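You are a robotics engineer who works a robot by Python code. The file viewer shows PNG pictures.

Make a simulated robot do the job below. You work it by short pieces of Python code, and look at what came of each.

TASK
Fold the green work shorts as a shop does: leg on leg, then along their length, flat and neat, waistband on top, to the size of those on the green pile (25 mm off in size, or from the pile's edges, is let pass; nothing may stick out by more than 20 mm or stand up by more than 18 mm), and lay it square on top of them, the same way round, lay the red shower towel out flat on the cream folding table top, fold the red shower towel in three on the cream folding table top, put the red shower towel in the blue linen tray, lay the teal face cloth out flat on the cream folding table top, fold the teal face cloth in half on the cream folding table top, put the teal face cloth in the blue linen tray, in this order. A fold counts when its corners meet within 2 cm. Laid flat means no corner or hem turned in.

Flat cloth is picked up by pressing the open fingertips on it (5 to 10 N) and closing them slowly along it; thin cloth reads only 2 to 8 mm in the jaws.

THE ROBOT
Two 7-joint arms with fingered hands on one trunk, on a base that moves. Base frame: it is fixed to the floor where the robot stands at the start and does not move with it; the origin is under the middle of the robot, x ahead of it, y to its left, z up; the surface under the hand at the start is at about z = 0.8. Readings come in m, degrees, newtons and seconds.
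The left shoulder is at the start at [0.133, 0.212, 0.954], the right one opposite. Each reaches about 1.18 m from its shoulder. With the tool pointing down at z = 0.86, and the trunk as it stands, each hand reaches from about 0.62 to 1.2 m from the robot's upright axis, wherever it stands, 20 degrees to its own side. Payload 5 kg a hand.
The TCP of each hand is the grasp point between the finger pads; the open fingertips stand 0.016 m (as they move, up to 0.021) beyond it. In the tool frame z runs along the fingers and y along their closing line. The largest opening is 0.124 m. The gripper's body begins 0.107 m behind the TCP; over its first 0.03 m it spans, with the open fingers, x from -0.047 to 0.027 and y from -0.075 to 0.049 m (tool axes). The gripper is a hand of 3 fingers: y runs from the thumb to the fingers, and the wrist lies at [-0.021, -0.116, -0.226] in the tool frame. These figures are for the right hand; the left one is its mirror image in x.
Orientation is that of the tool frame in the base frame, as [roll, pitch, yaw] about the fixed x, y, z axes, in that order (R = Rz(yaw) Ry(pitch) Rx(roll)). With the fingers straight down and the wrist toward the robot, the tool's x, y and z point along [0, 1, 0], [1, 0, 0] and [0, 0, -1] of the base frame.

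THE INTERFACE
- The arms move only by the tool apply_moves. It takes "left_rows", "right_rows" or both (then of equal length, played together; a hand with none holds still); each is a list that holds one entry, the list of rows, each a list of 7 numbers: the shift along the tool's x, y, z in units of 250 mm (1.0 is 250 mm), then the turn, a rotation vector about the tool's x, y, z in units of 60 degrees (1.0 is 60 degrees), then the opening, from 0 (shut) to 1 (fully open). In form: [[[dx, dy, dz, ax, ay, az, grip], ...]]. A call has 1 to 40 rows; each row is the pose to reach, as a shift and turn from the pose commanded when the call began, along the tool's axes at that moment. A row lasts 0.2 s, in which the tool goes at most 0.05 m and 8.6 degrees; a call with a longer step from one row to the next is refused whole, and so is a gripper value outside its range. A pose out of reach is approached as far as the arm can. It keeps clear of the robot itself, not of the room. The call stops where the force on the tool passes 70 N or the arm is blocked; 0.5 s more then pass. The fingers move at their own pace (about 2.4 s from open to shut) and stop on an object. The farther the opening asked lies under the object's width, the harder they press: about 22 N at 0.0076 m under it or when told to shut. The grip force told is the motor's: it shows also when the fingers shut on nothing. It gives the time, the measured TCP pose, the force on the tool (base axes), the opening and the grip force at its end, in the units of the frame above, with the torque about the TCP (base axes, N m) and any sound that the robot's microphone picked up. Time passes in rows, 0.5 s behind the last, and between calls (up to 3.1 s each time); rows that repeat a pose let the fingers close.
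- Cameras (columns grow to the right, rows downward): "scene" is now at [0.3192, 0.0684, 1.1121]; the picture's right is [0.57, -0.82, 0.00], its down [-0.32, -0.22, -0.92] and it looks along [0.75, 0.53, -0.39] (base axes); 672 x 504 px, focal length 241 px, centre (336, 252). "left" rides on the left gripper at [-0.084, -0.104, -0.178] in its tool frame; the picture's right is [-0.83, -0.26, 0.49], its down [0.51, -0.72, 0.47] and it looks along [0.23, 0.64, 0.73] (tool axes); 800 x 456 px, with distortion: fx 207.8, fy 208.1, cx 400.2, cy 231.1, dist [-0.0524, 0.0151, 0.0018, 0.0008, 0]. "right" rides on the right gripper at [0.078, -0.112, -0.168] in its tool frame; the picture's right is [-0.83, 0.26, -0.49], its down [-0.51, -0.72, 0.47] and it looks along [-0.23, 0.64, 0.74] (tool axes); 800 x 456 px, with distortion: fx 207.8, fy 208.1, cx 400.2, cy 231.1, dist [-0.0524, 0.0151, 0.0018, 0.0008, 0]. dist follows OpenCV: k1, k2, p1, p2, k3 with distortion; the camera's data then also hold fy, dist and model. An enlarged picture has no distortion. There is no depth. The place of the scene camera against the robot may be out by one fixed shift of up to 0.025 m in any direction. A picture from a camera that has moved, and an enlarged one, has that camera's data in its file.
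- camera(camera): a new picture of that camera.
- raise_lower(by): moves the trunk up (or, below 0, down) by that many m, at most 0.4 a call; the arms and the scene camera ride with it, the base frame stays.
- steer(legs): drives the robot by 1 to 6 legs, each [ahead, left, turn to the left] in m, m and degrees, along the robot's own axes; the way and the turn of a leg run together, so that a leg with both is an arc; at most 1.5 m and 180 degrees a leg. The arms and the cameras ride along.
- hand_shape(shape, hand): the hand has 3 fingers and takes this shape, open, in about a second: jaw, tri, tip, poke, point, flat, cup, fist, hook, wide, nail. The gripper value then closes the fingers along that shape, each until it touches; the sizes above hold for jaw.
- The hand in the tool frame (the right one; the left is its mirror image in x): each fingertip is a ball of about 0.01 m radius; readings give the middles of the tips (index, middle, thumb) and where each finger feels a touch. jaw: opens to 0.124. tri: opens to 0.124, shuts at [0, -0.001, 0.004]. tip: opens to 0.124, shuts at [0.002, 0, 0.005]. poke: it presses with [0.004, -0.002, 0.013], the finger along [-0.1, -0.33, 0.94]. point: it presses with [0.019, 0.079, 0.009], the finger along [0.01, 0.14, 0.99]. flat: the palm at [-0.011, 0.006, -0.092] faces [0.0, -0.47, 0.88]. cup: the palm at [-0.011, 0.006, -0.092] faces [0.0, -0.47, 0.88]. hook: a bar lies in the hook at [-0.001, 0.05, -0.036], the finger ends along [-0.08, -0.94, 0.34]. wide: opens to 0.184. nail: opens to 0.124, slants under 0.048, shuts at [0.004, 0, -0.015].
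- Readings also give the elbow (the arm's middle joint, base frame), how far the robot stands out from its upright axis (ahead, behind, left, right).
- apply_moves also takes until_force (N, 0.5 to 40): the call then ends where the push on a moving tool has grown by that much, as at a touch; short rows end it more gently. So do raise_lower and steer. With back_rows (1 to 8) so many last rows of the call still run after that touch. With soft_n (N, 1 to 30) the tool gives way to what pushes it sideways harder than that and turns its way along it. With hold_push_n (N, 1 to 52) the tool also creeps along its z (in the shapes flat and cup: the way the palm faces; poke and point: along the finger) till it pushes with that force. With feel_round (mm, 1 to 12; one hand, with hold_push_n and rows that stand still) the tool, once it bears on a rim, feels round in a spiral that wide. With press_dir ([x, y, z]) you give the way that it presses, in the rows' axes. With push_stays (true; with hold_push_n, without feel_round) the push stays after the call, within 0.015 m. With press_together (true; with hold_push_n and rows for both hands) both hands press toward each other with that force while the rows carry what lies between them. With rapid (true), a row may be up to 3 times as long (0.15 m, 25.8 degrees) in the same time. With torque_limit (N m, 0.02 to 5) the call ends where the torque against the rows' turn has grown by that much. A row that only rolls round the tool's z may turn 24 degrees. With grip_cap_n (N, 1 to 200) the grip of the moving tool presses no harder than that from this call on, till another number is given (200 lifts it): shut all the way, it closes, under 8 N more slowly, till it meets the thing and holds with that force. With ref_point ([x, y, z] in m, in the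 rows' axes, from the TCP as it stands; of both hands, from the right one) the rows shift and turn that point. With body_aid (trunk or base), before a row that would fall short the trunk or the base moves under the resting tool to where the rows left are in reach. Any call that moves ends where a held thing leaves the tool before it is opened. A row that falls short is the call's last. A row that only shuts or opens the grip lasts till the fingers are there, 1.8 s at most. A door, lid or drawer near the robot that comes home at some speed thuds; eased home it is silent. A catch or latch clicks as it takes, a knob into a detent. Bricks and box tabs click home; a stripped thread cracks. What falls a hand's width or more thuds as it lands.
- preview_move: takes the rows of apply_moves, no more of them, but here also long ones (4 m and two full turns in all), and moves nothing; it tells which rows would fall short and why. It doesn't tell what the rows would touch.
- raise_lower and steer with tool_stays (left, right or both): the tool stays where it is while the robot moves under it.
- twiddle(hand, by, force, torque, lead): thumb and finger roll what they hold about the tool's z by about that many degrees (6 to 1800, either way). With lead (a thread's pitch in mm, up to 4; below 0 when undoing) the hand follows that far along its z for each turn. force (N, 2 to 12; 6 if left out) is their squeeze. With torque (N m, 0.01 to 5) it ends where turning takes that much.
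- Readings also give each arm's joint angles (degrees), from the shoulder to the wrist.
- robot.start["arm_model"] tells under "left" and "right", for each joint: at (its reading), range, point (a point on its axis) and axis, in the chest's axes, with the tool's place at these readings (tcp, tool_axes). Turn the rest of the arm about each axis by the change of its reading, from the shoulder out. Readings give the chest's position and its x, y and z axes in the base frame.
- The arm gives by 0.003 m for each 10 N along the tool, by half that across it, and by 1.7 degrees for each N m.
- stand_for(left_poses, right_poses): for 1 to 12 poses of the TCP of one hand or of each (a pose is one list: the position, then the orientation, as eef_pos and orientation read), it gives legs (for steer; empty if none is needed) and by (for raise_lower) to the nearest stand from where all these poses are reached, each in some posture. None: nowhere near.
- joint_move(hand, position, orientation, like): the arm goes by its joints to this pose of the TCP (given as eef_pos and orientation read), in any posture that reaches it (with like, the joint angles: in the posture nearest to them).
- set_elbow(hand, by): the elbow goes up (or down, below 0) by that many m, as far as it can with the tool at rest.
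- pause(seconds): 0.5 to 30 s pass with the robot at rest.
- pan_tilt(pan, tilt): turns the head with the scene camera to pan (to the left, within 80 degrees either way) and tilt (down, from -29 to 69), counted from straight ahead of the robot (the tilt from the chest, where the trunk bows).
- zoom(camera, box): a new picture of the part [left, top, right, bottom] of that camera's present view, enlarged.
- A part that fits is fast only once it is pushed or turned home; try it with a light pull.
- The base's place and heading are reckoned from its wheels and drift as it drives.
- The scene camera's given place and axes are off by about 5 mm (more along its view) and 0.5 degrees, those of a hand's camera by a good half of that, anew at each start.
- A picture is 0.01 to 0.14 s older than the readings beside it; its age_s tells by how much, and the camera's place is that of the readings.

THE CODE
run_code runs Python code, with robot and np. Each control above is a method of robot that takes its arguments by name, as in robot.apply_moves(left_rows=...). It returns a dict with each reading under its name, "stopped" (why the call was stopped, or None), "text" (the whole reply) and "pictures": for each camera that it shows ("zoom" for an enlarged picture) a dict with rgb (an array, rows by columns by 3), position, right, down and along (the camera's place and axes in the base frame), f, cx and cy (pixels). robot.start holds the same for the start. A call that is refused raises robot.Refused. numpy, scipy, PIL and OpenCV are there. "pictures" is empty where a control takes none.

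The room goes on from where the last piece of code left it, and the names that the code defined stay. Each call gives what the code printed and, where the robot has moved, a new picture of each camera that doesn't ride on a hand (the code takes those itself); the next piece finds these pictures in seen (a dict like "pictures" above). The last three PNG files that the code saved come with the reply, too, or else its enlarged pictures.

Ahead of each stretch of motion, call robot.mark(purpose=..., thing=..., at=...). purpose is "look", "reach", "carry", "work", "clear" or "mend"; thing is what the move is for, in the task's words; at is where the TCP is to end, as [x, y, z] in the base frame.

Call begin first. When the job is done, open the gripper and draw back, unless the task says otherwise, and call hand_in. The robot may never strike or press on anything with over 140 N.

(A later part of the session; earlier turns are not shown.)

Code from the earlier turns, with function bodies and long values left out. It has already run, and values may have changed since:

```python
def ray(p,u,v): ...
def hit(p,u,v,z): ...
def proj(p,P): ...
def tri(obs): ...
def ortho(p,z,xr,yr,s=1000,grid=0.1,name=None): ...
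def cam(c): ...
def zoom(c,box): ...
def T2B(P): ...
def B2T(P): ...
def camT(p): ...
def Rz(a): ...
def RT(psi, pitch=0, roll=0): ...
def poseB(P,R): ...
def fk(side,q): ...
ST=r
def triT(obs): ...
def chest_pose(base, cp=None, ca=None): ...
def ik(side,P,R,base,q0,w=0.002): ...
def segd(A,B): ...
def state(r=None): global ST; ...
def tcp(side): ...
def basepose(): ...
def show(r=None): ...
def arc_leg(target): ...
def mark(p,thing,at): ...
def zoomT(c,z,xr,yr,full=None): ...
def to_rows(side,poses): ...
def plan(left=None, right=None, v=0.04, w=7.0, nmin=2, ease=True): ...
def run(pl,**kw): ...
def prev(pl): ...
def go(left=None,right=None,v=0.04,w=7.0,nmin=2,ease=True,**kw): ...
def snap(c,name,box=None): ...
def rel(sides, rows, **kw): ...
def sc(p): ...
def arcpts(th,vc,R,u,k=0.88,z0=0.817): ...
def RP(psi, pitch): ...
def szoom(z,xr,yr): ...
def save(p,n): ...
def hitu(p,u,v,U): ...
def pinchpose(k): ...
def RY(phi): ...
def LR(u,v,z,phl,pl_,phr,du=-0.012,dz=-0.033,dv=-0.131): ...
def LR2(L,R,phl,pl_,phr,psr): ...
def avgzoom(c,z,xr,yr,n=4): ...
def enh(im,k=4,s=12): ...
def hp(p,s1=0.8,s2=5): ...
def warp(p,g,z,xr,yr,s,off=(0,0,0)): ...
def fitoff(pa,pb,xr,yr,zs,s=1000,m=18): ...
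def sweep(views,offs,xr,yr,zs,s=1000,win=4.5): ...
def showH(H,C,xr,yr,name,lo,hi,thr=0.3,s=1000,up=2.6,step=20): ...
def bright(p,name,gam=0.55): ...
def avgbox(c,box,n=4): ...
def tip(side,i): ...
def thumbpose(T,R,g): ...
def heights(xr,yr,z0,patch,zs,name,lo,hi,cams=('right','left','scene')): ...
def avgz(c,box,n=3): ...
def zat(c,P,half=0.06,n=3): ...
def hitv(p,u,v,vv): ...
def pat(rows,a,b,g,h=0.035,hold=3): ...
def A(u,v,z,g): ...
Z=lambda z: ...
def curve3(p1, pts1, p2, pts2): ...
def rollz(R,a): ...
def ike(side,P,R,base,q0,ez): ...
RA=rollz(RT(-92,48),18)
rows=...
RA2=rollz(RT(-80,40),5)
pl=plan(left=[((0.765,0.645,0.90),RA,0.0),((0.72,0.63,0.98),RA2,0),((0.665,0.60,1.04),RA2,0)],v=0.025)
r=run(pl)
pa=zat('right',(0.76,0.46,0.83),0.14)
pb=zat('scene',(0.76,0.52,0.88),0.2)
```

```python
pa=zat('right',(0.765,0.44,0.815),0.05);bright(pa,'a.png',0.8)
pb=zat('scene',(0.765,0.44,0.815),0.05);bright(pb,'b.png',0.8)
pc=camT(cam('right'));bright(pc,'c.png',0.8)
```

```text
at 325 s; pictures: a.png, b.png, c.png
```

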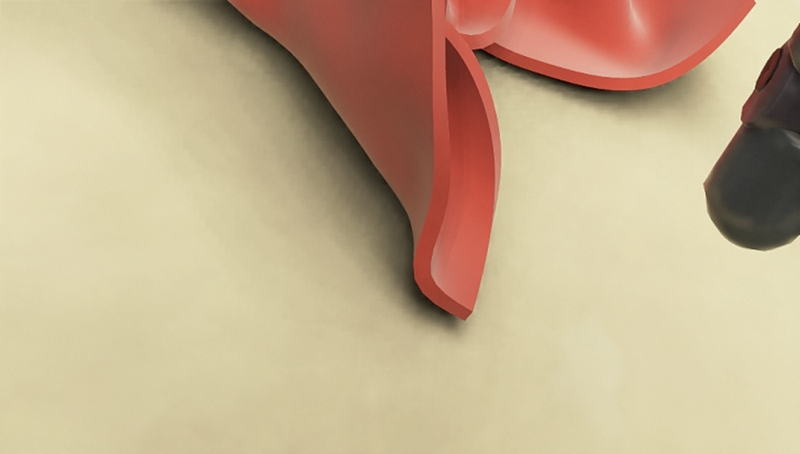

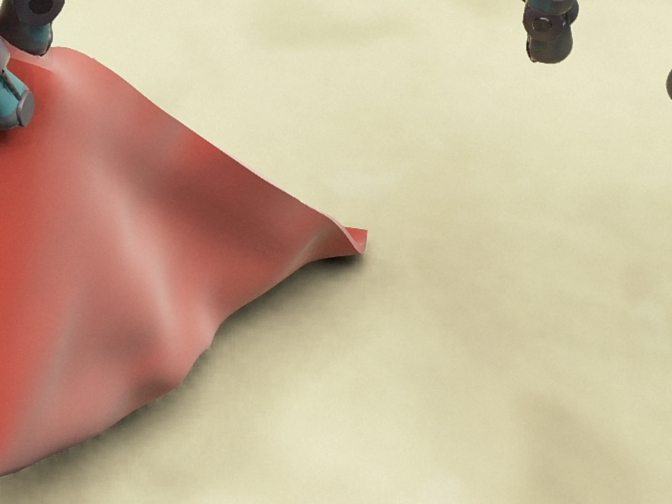

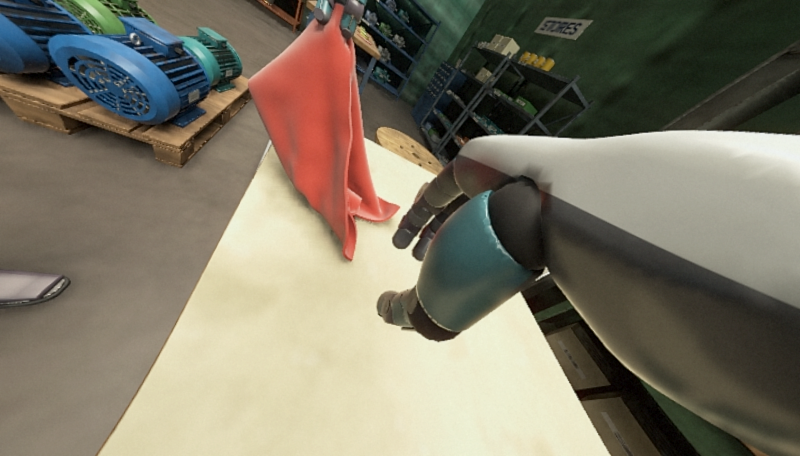

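```python
mark('work','red shower towel',(0.70,0.58,1.21))
RA3=rollz(RT(-75,40),0)
pl=plan(left=[((0.70,0.58,1.21),RA3,0)],right=[((0.77,0.33,0.96),RT(50,12),0.4)],v=0.025)
prev(pl);r=run(pl);show(r)
pa=zat('right',(0.72,0.52,0.90),0.2);bright(pa,'a.png',0.8)
pb=zat('scene',(0.72,0.55,0.92),0.2);bright(pb,'b.png',0.8)
```

```text
rows 9 every row is in reach
left fingertips at the last pose, as now bent (base frame): [[0.455, 0.772, 1.205], [0.484, 0.78, 1.211], [0.467, 0.788, 1.201]]
right fingertips at the last pose, as now bent (base frame): [[0.618, 0.601, 0.962], [0.642, 0.592, 0.962], [0.605, 0.54, 0.951]]
t 327.4 stopped None base [0.045  0.5688 0.9   ]
left [0.6996 0.5804 1.2099] z [ 0.17 -0.62 -0.76] y [ 0.2  -0.74  0.65] F [ 0.6 -0.1 -1.1] gap 0.0 ff 21.8 
    q [97.6, 52.7, -54.9, 116.4, 113.2, -38.2, -24.9] elb [0.41 1.14 1.14]
right [0.7704 0.3306 0.9597] z [ 0.13  0.16 -0.98] y [0.63 0.75 0.21] F [-0.1 -0.2 -0.3] gap 0.0482 ff 0.0 
    q [58.1, 45.8, -16.7, 110.0, 73.2, -72.9, -17.5] elb [0.33 0.02 0.96]
  > left joints allow a turn about the tool's z of: [170.0, -160.0]
  > right joints allow a turn about the tool's z of: [100.0, -170.0]
at 331 s; pictures: scene, a.png, b.png
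```

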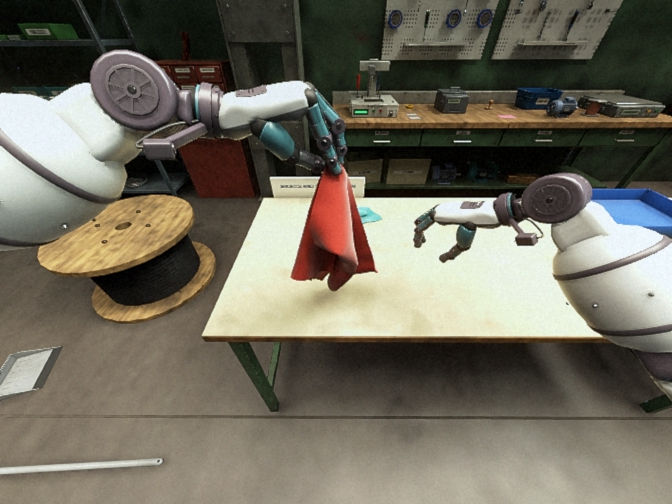

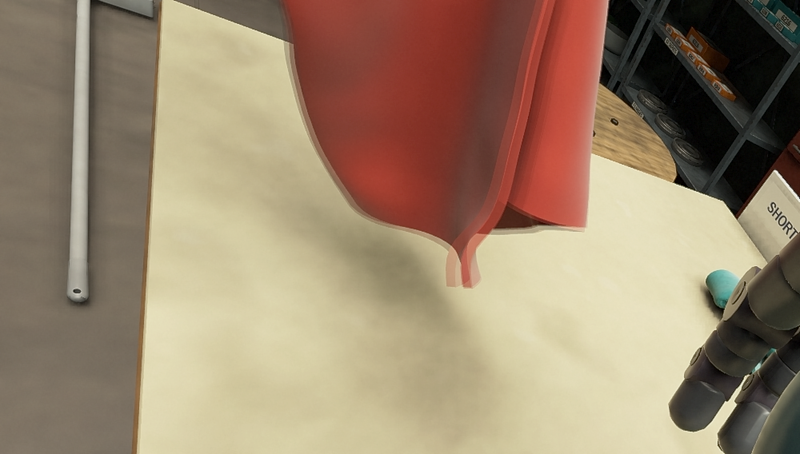

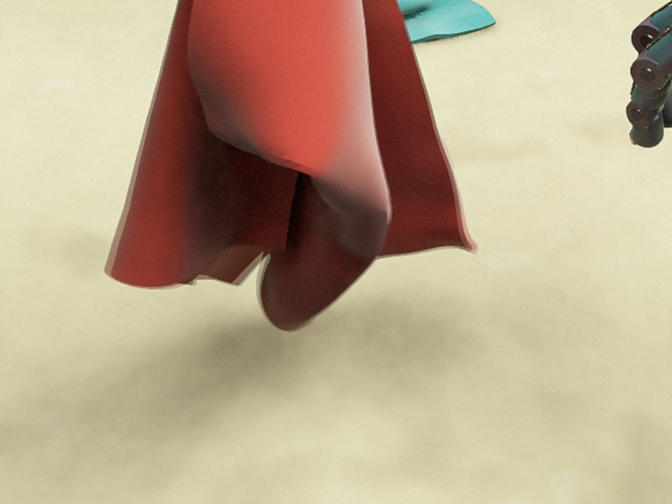

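```python
pa=camT(cam('right'));bright(pa,'a.png',0.7)
pb=zat('scene',(0.70,0.57,1.02),0.2,1);bright(pb,'b.png',0.7)
pc=camT(cam('left'));bright(pc,'c.png',0.7)
```

```text
at 331 s; pictures: a.png, b.png, c.png
```

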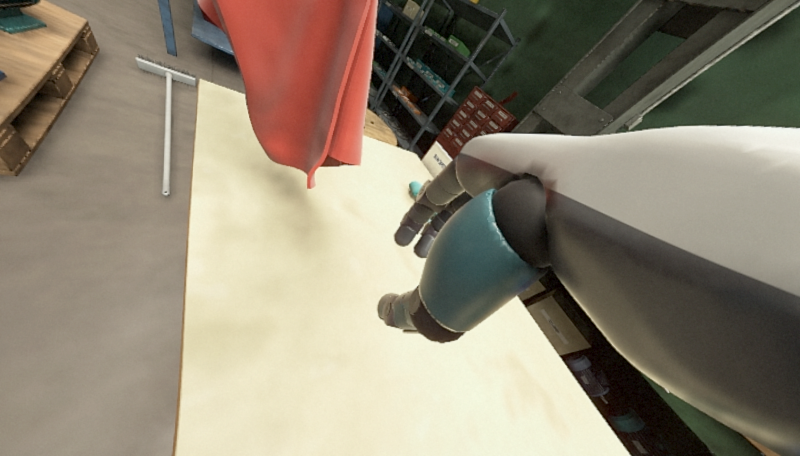

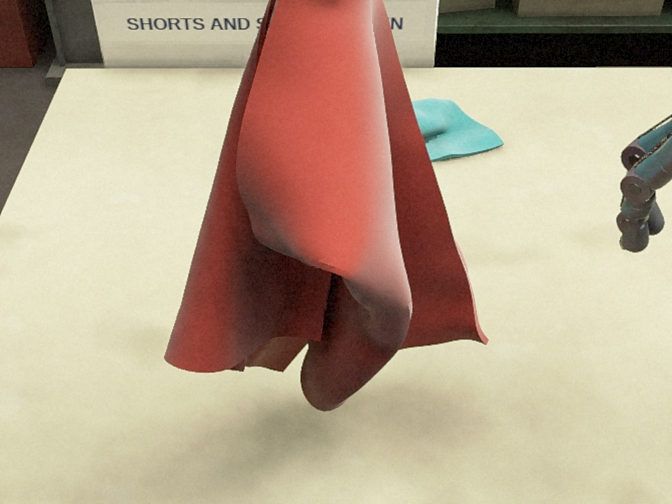

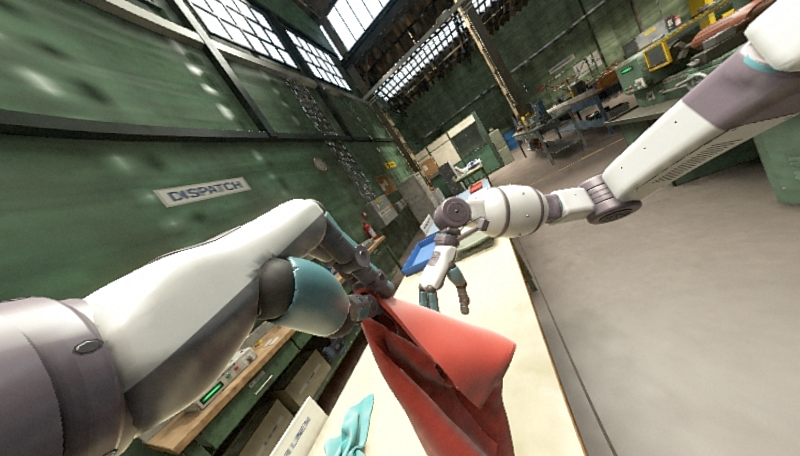

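```python
pc=zat('left',(0.70,0.58,1.19),0.06,1);bright(pc,'a.png',0.6)
pc=zat('left',(0.70,0.58,1.10),0.16,1);bright(pc,'b.png',0.6)
pb=zat('scene',(0.70,0.58,1.19),0.05,1);bright(pb,'c.png',0.7)
```

```text
at 331 s; pictures: a.png, b.png, c.png
```

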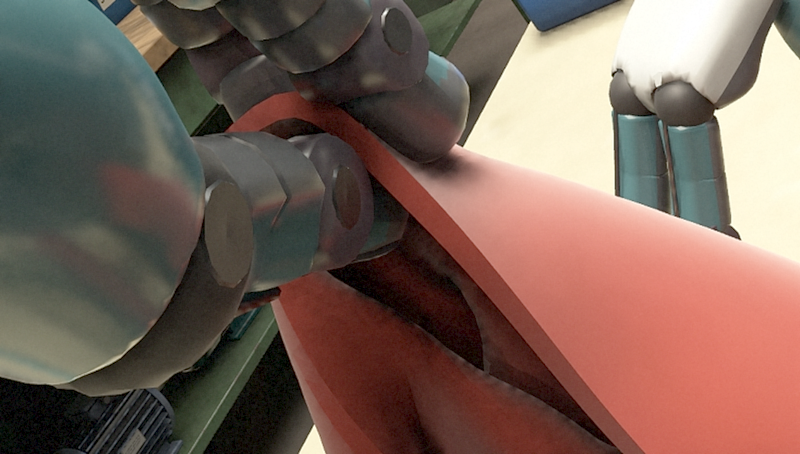

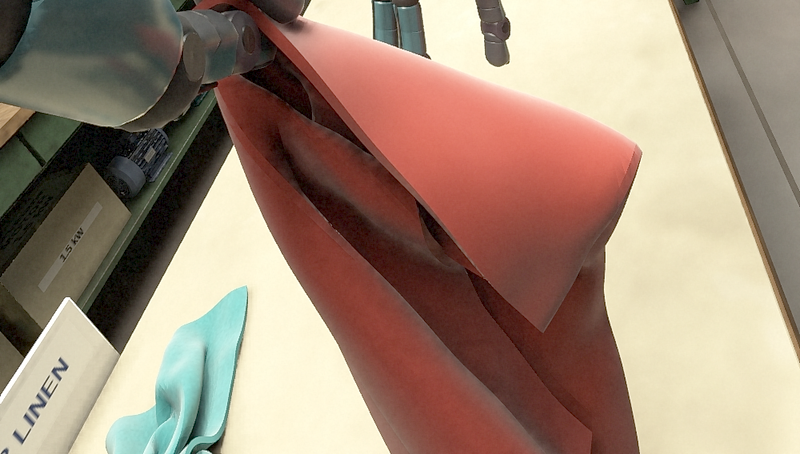

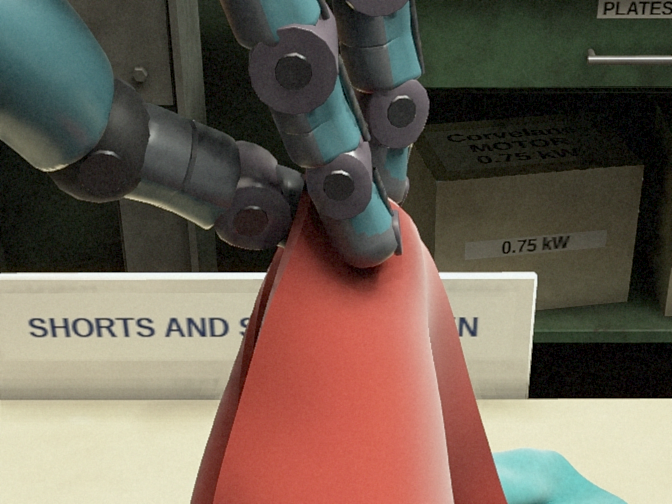

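```python
pa=zat('right',(0.73,0.49,0.90),0.10,1);bright(pa,'a.png',0.7)
pb=zat('scene',(0.73,0.49,0.90),0.08,1);bright(pb,'b.png',0.6)
print(pa['position'],pb['position'])
```

```text
[0.6443 0.2781 1.0813] [0.3018 0.567  1.3667]
at 331 s; pictures: a.png, b.png
```

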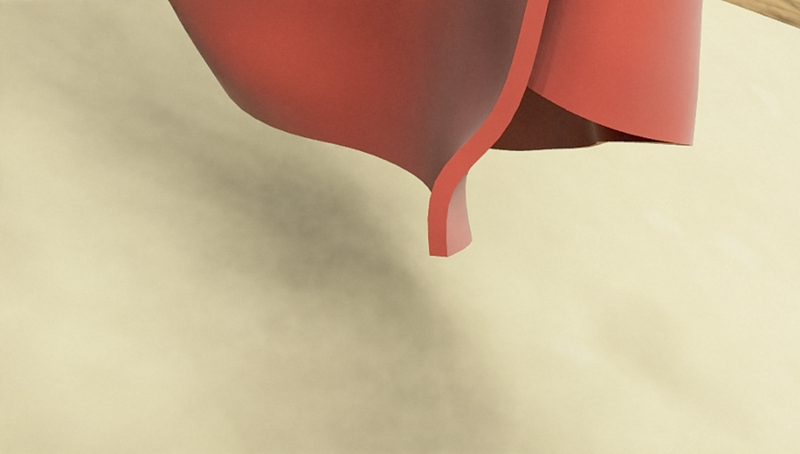

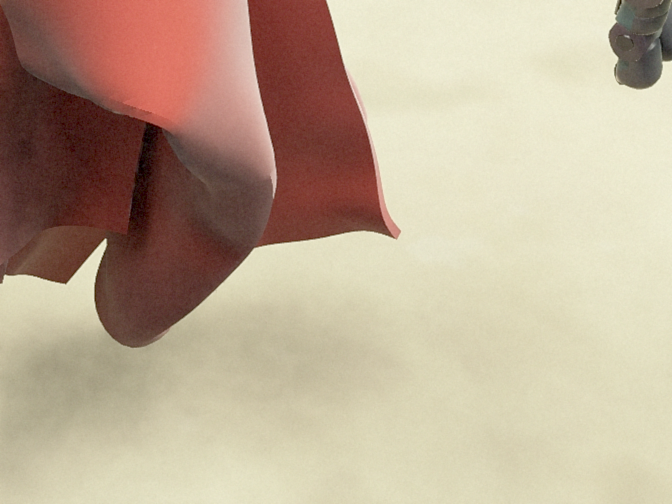

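```python
print('B',tri([(pa,431,256),(pb,398,239)]))
print(curve3(pa,[(429,215),(440,175),(470,145),(505,100),(522,20)],pb,[(398,239),(385,220),(372,165),(362,120),(345,60),(328,0)]))
print(curve3(pb,[(380,233),(360,231),(330,234),(290,241),(262,245)],pa,[(431,256),(455,250),(468,240),(466,200),(440,195),(420,178),(380,158),(330,145),(270,130)]))
```

```text
B (array([0.7255, 0.4654, 0.9145]), [0.0007, 0.0007])
[array([0.7244, 0.4703, 0.9231]), array([0.7253, 0.4739, 0.9322]), array([0.7303, 0.4763, 0.9401]), array([0.7355, 0.4797, 0.9514]), array([0.7348, 0.4843, 0.969 ])]
[array([0.7314, 0.4719, 0.9109]), array([0.7372, 0.4794, 0.9058]), array([0.7435, 0.4913, 0.897 ]), array([0.7516, 0.5076, 0.8836]), array([0.7577, 0.5196, 0.8742])]
at 331 s; pictures: none, as the robot has not moved
```

```python
def RZY(z,y):
    z=np.array(z,float);z/=np.linalg.norm(z);y=np.array(y,float);y-=z*(y@z);y/=np.linalg.norm(y);return np.stack([np.cross(y,z),y,z],1)
RB=RZY((0.37,0.82,-0.45),(0.91,-0.41,0));FB=np.array([0.735,0.485,0.924])
q,err,ang,pts=ik('right',FB,RB,basepose(),np.array(ST['right_joint angles']),0.05);print(q.round(),err,pts.round(2))
pl=plan(right=[(FB-RB[:,2]*0.10,RZY((0.37,0.7,-0.6),(0.95,-0.1,0)),0.4),(FB-RB[:,2]*0.045,RB,0.4)],v=0.03)
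prev(pl)
```

```text
[ 30.  -5.   7. 127.  29. -68.  44.] 8.849078403380873e-05 [[0.12 0.44 1.23]
 [0.12 0.36 1.23]
 [0.13 0.37 1.09]
 [0.18 0.4  0.76]
 [0.31 0.38 0.82]
 [0.54 0.34 1.01]
 [0.59 0.36 0.99]
 [0.74 0.48 0.92]]
rows 15 every row is in reach
right fingertips at the last pose, as now bent (base frame): [[0.562, 0.667, 0.95], [0.561, 0.656, 0.928], [0.493, 0.667, 0.943]]
at 331 s; pictures: scene
```

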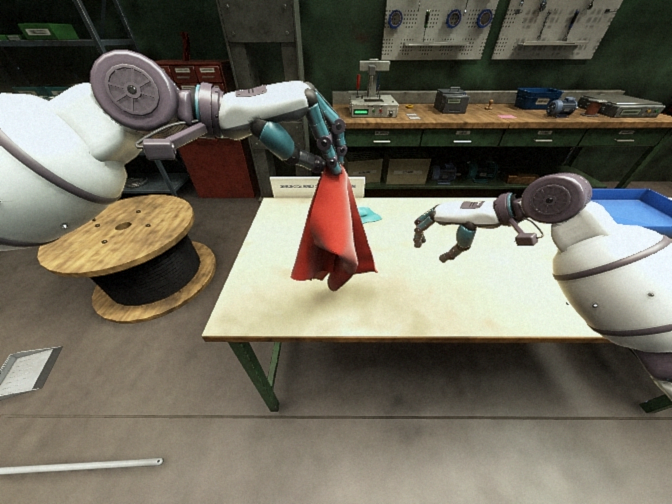

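```python
mark('reach','red shower towel',FB)
r=run(pl);show(r)
pa=zat('right',FB,0.08,1);bright(pa,'a.png',0.7)
pb=zat('scene',FB,0.08,1);bright(pb,'b.png',0.6)
print([tip('right',i).round(4) for i in range(3)])
```

```text
t 334.7 stopped None base [0.045  0.5688 0.9   ]
left [0.6998 0.5802 1.2101] z [ 0.17 -0.62 -0.76] y [ 0.2  -0.74  0.65] F [ 0.6  0.1 -1. ] gap 0.0 ff 22.1 
    q [97.6, 52.7, -54.9, 116.3, 113.1, -38.3, -24.8] elb [0.42 1.14 1.14]
right [0.7179 0.4489 0.9447] z [ 0.37  0.82 -0.45] y [ 0.91 -0.41 -0.  ] F [ 0.2 -1.6 -0.2] gap 0.0482 ff 0.0 
    q [29.1, 13.3, 0.6, 130.1, 32.6, -62.7, 61.2] elb [0.17 0.24 0.77]
  > right joints allow a turn about the tool's z of: [60.0, -40.0]
[array([0.7525, 0.4422, 0.9498]), array([0.7477, 0.4327, 0.9282]), array([0.6865, 0.4659, 0.9443])]
at 335 s; pictures: scene, a.png, b.png
```

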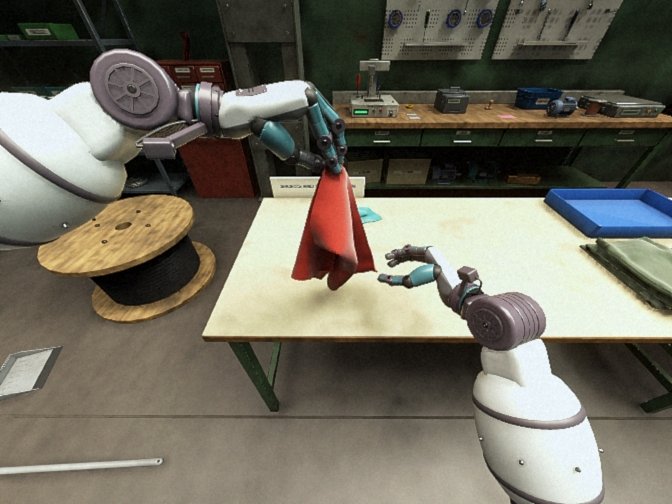

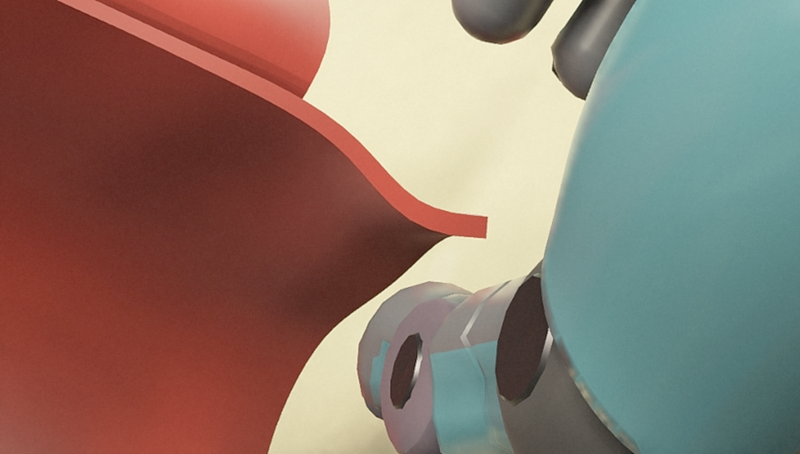

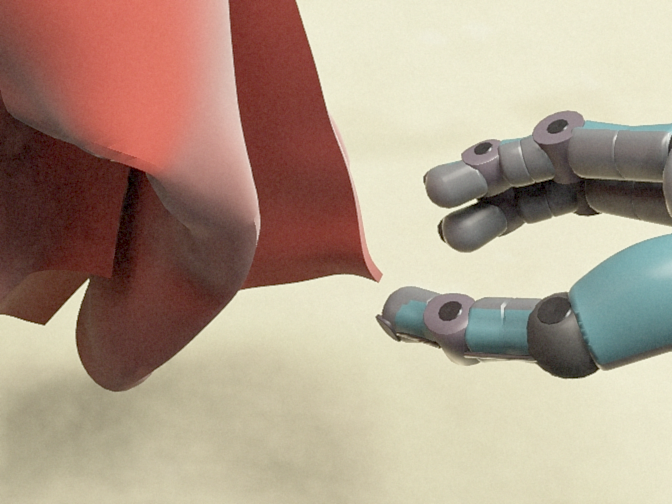

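```python
Bt,res=tri([(pa,486,238),(pb,379,281)]);print(Bt,res)
P,R=tcp('right');print('in tool',R.T@(Bt-P))
FB=Bt+R@np.array([0.017,0.004,0.016]);print(FB)
d=FB-P
rows=[(d*0.25,0.4),(d*0.6,0.38),(d*0.88,0.3),(d,0.2),(d,0.1),(d,0.0),(d,0.0)]
r=rel(['right'],rows);show(r)
pa=zat('right',FB,0.08,1);bright(pa,'a.png',0.7)
pb=zat('scene',FB,0.08,1);bright(pb,'b.png',0.6)
```

```text
[0.7235 0.4677 0.9203] [0.0012, 0.0012]
in tool [-0.0132 -0.0025  0.0282]
[0.7362 0.4859 0.9284]
t 337.7 stopped None base [0.045  0.5688 0.9   ]
left [0.6998 0.5802 1.2101] z [ 0.17 -0.62 -0.76] y [ 0.2  -0.74  0.65] F [ 0.5 -0.1 -0.9] gap 0.0 ff 21.9 
    q [97.6, 52.7, -54.9, 116.3, 113.1, -38.3, -24.8] elb [0.42 1.14 1.14]
right [0.7362 0.4851 0.928 ] z [ 0.37  0.82 -0.45] y [ 0.91 -0.41 -0.  ] F [ 0.  -1.4  0.2] gap 0.0 ff 14.9 
    q [30.7, 12.9, -5.1, 127.1, 27.5, -59.4, 64.2] elb [0.18 0.25 0.77]
  > left_mean force: [0.6, 0.17, -0.92]
  > right_mean force: [0.41, -1.44, 0.14]
  > right joints allow a turn about the tool's z of: [110.0, -50.0]
at 340 s; pictures: scene, a.png, b.png
```

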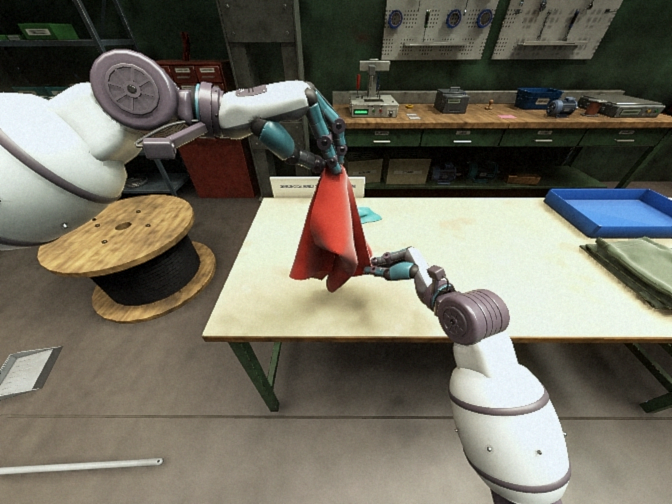

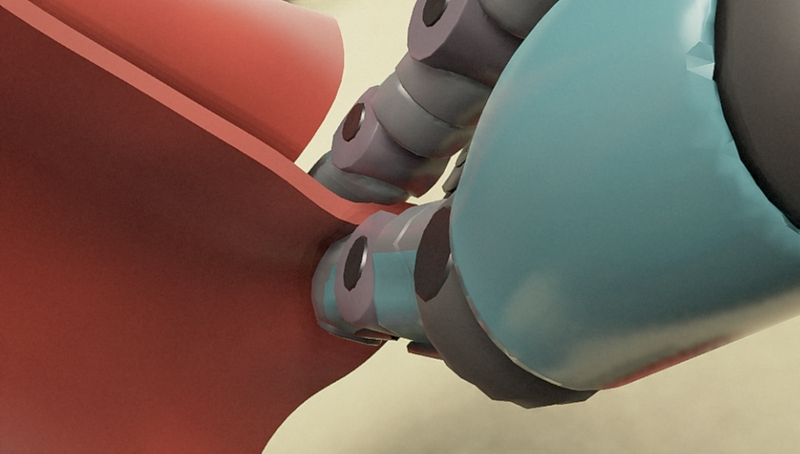

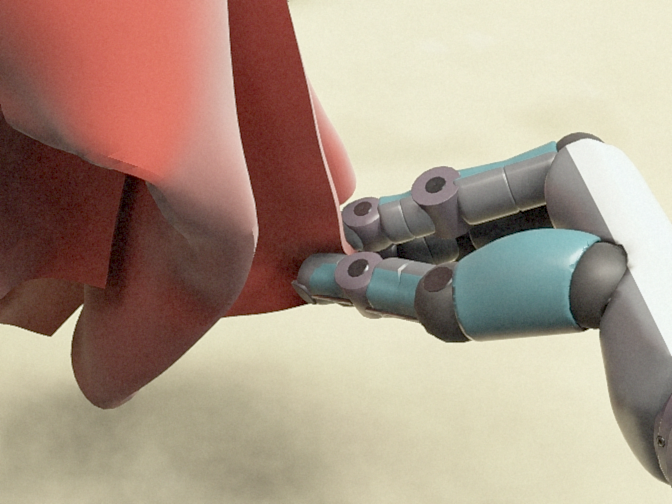

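```python
mark('mend','red shower towel',(0.77,0.42,1.33))
RL=RT(-70,30)
pl=plan(left=[((0.74,0.61,1.21),RA3,0),((0.77,0.62,1.17),RL,0),((0.77,0.59,1.11),RL,0)],
        right=[((0.76,0.39,1.04),RZY((0.35,0.55,-0.75),(0.95,-0.2,0.2)),0),((0.77,0.37,1.2),RT(5,25,0),0),((0.77,0.42,1.33),RT(10,30),0)],v=0.03,w=6)
prev(pl)
```

```text
rows 18 every row is in reach
left fingertips at the last pose, as now bent (base frame): [[0.521, 0.806, 1.105], [0.547, 0.815, 1.109], [0.529, 0.823, 1.102]]
right fingertips at the last pose, as now bent (base frame): [[0.585, 0.666, 1.328], [0.597, 0.641, 1.327], [0.578, 0.65, 1.32]]
at 340 s; pictures: scene
```

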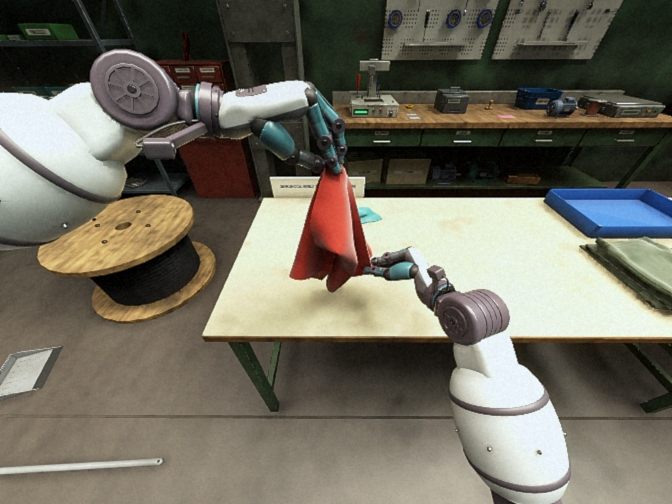

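```python
r=run(pl);show(r)
pb=zat('scene',(0.77,0.5,1.1),0.3,1);bright(pb,'a.png',0.7)
if not r['stopped']:
    rows=[((0,0,0),0.15),((0,0.002,0),0.3),((0,0.015,0.004),0.4),((0,0.05,0.008),0.4),((-0.005,0.09,0.008),0.4),((-0.01,0.125,0.004),0.4),((-0.01,0.14,0.0),0.4)]
    r=rel(['left'],rows);show(r)
    pb=zat('scene',(0.77,0.48,1.05),0.3,1);bright(pb,'b.png',0.7)
    pc=camT(cam('left'));bright(pc,'c.png',0.7)
```

```text
t 344.1 stopped None base [0.045  0.5688 0.9   ]
left [0.7697 0.5895 1.1113] z [ 0.17 -0.47 -0.87] y [ 0.29 -0.82  0.5 ] F [ 0.1 -1.8  3.1] gap 0.0 ff 21.8 
    q [97.7, 48.8, -61.8, 107.9, 104.1, -42.2, -24.0] elb [0.44 1.12 1.13]
right [0.7693 0.4223 1.3289] z [ 0.49  0.09 -0.87] y [0.85 0.16 0.5 ] F [-0.3  1.  -3.8] gap 0.0 ff 22.1 
    q [94.4, 31.4, -23.1, 123.7, 37.3, -102.4, 34.6] elb [0.52 0.12 1.1 ]
  > left joints allow a turn about the tool's z of: [160.0, -170.0]
  > right joints allow a turn about the tool's z of: [110.0, -220.0]
t 348.6 stopped None base [0.045  0.5688 0.9   ]
left [0.7596 0.73   1.1103] z [ 0.17 -0.47 -0.87] y [ 0.29 -0.82  0.5 ] F [ 0.6 -0.   0.2] gap 0.0466 ff 0.0 
    q [90.6, 60.4, -52.9, 106.2, 118.9, -49.2, -40.4] elb [0.36 1.18 1.13]
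right [0.7696 0.4207 1.3295] z [ 0.49  0.09 -0.87] y [0.85 0.15 0.5 ] F [-0.4 -0.9 -0.8] gap 0.0 ff 22.2 
    q [94.4, 31.5, -23.0, 123.7, 37.4, -102.2, 34.6] elb [0.52 0.12 1.1 ]
  > left joints allow a turn about the tool's z of: [150.0, -180.0]
at 350 s; pictures: scene, a.png, b.png, c.png
```

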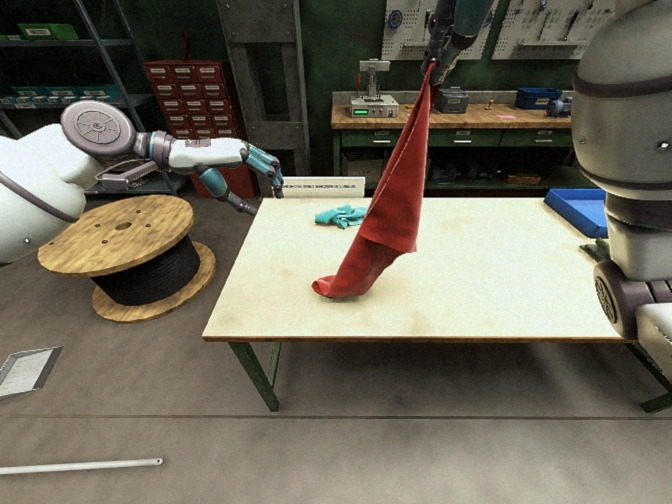

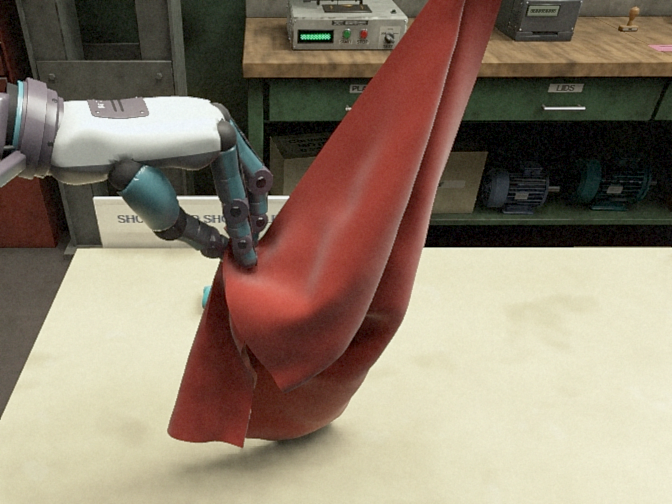

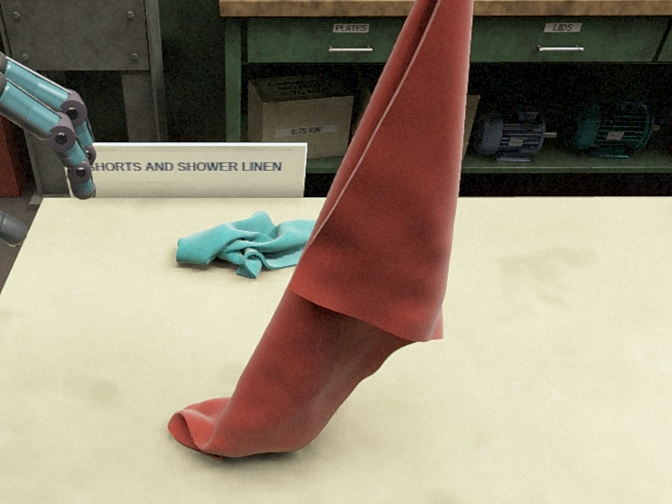

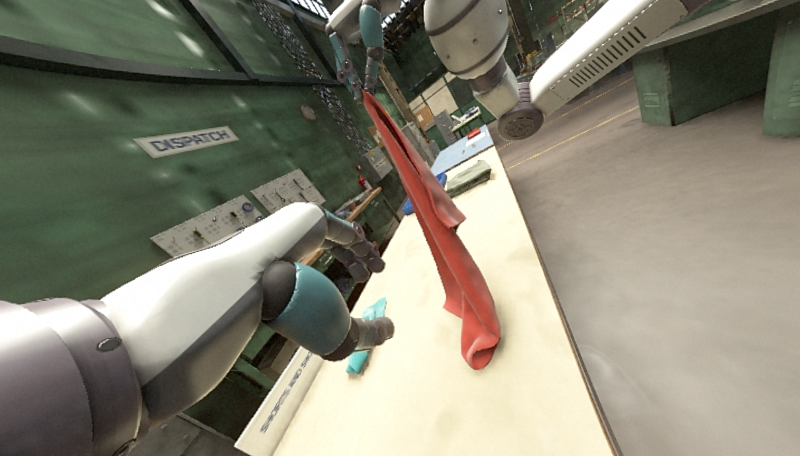

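```python
pa=zat('left',(0.72,0.51,1.0),0.14,1);bright(pa,'a.png',0.6)
pb=zat('scene',(0.72,0.51,1.0),0.12,1);bright(pb,'b.png',0.6)
pc=camT(cam('right'));bright(pc,'c.png',0.7)
```

```text
at 350 s; pictures: a.png, b.png, c.png
```

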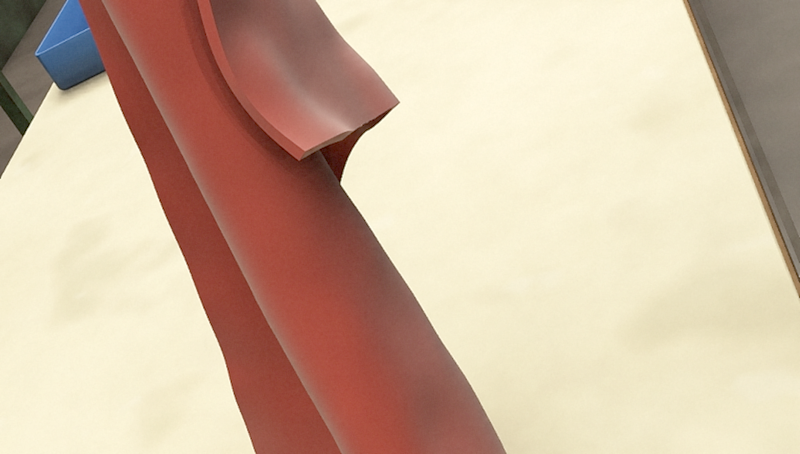

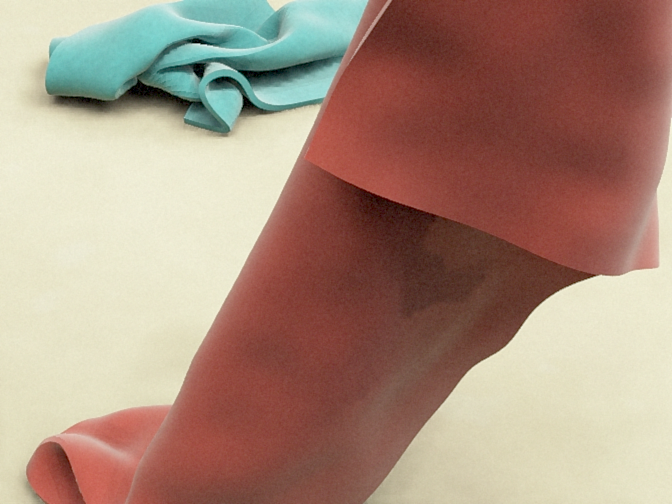

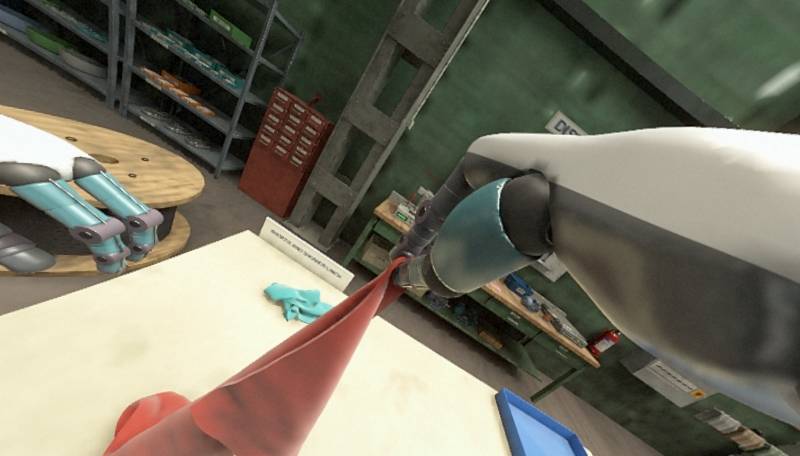

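```python
print('A',tri([(pa,302,158),(pb,306,156)]),np.linalg.norm(tri([(pa,302,158),(pb,306,156)])[0]-tcp('right')[0]))
pd=zat('left',(0.77,0.55,0.86),0.16,1);bright(pd,'a.png',0.6)
pe=zat('scene',(0.76,0.55,0.85),0.12,1);bright(pe,'b.png',0.6)
pf=zat('right',(0.76,0.55,0.85),0.16,1);bright(pf,'c.png',0.6)
```

```text
A (array([0.7284, 0.5232, 1.0428]), [0.0023, 0.0023]) 0.3072167743007218
at 350 s; pictures: a.png, b.png, c.png
```

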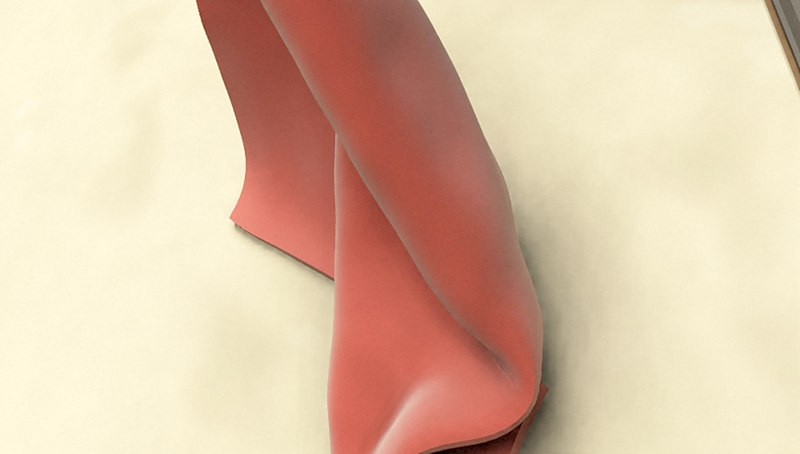

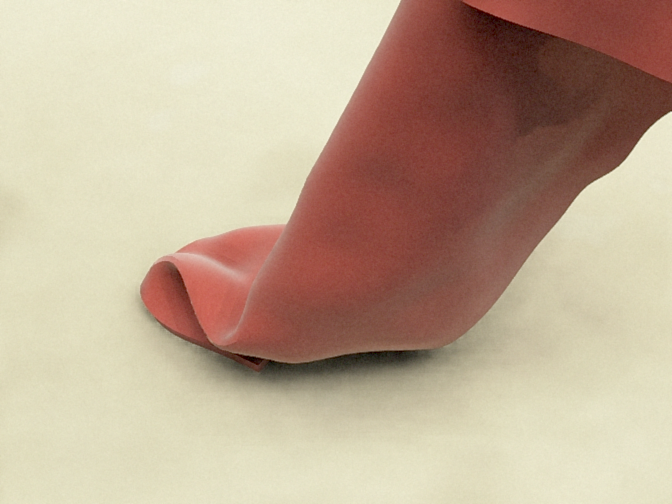

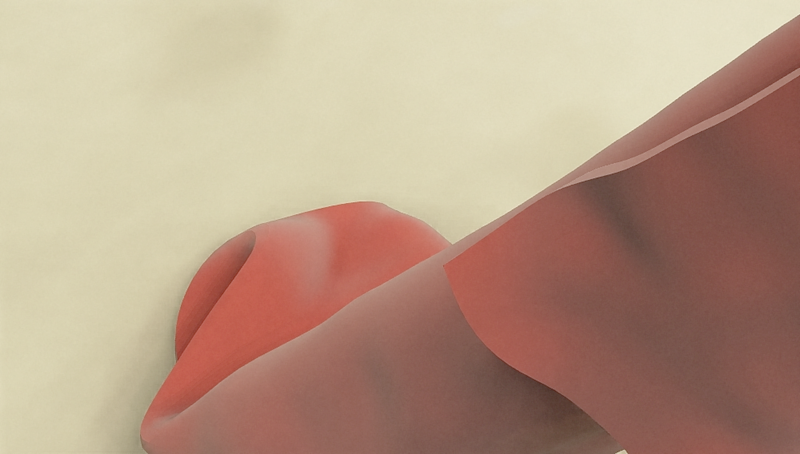

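```python
print(hit(pd,232,220,0.803),np.linalg.norm(hit(pd,232,220,0.803)-tcp('right')[0]))
mark('mend','red shower towel',(0.60,0.50,1.30))
r=robot.steer(legs=[arc_leg((-0.115,0.62,0))]);show(r)
pa=zat('left',(0.60,0.52,1.03),0.16,1);bright(pa,'a.png',0.6)
pb=zat('scene',(0.60,0.52,1.03),0.14,1);bright(pb,'b.png',0.6)
```

```text
[0.8847 0.4839 0.803 ] 0.5426311712748225
t 351.6 stopped None base [-0.1151  0.6168  0.1   ]
left [0.6016 0.7724 1.1102] z [ 0.16 -0.47 -0.87] y [ 0.28 -0.82  0.5 ] F [ 1.1 -0.1  0.1] gap 0.0466 ff 0.0 
    q [90.7, 60.4, -53.0, 106.2, 118.7, -49.3, -40.2] elb [0.2  1.23 1.13]
right [0.6076 0.4632 1.3296] z [ 0.49  0.08 -0.87] y [0.85 0.14 0.5 ] F [-0.7 -1.1 -0.7] gap 0.0 ff 22.1 
    q [94.4, 31.5, -23.0, 123.7, 37.4, -102.2, 34.6] elb [0.36 0.17 1.1 ]
at 354 s; pictures: scene, a.png, b.png
```

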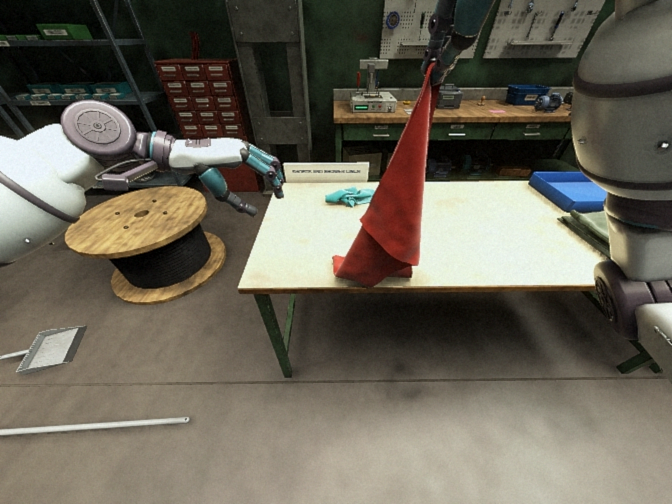

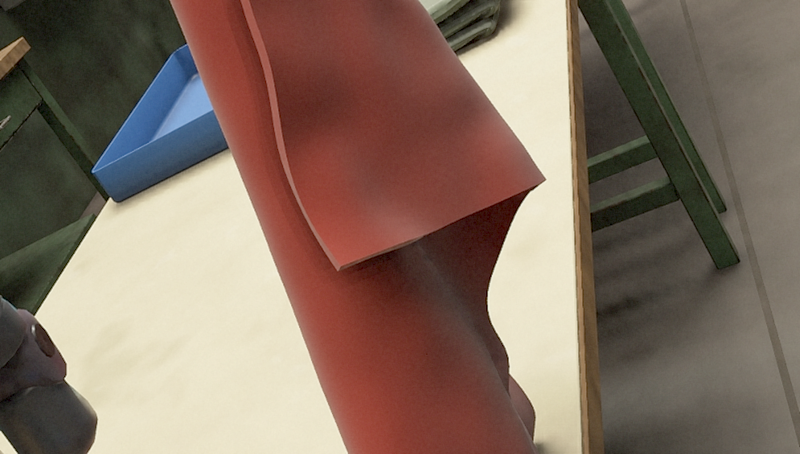

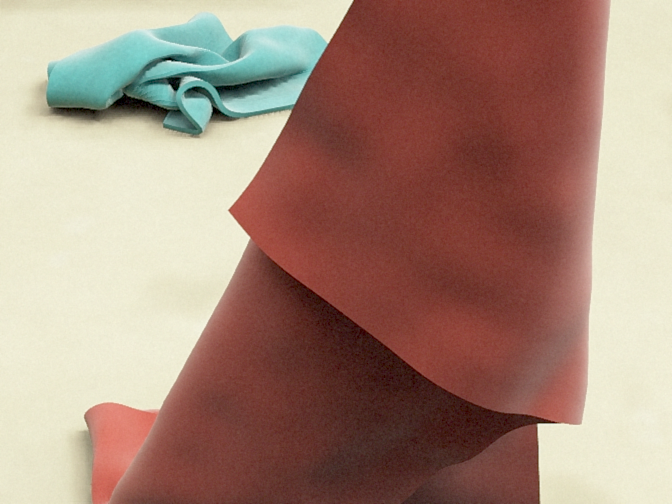

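```python
print('A',tri([(pa,339,270),(pb,229,210)]))
mark('reach','red shower towel',(0.58,0.82,1.03))
pl=plan(left=[((0.585,0.86,1.04),RZY((0.3,-0.6,-0.74),(0.9,-0.2,0.3)),0.4)],right=[((0.60,0.60,1.30),RT(38,30),0)],v=0.02,w=5)
prev(pl);r=run(pl);show(r)
pa=zat('left',(0.59,0.66,1.0),0.16,1);bright(pa,'a.png',0.6)
pb=zat('scene',(0.59,0.66,1.0),0.14,1);bright(pb,'b.png',0.6)
```

```text
A (array([0.6091, 0.5648, 1.0447]), [0.0001, 0.0001])
rows 13 every row is in reach
left fingertips at the last pose, as now bent (base frame): [[0.296, 1.002, 1.056], [0.297, 1.024, 1.043], [0.235, 0.997, 1.021]]
right fingertips at the last pose, as now bent (base frame): [[0.359, 0.777, 1.298], [0.381, 0.761, 1.297], [0.362, 0.76, 1.29]]
t 358.4 stopped None base [-0.1152  0.6169  0.1   ]
left [0.5844 0.8594 1.0402] z [ 0.3  -0.6  -0.74] y [ 0.89 -0.1   0.45] F [ 0.8 -0.3  0.7] gap 0.0466 ff 0.1 
    q [79.5, 79.0, -59.9, 122.2, 58.9, -17.3, 54.9] elb [0.07 1.29 1.17]
right [0.5997 0.6    1.3001] z [ 0.39  0.31 -0.86] y [0.68 0.53 0.5 ] F [-0.5 -0.8 -0.9] gap 0.0 ff 22.0 
    q [90.9, 23.3, -24.0, 119.4, 51.5, -88.5, 21.2] elb [0.37 0.23 1.06]
  > left joints allow a turn about the tool's z of: [0.0, -140.0]
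  > right joints allow a turn about the tool's z of: [130.0, -200.0]
at 361 s; pictures: scene, a.png, b.png
```

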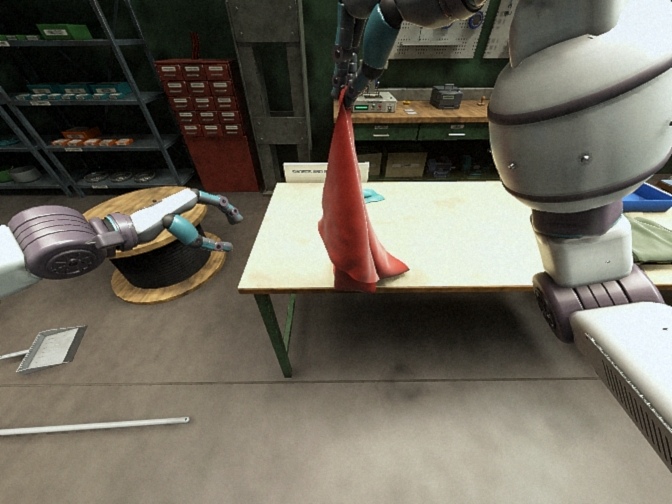

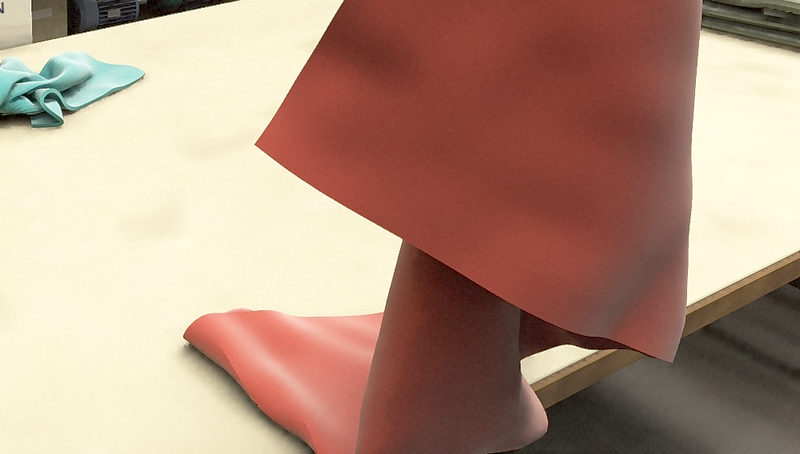

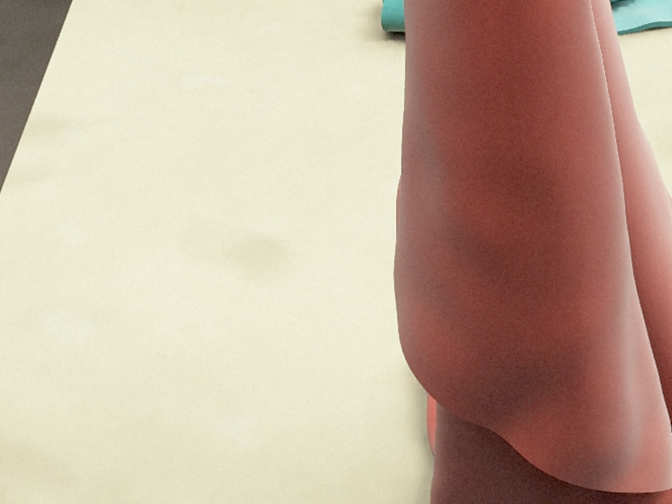

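```python
pc=camT(cam('right'));bright(pc,'a.png',0.7)
pd=camT(cam('left'));bright(pd,'b.png',0.7)
pa=zat('left',(0.63,0.65,1.03),0.14,1);bright(pa,'c.png',0.6)
```

```text
at 363 s; pictures: a.png, b.png, c.png
```

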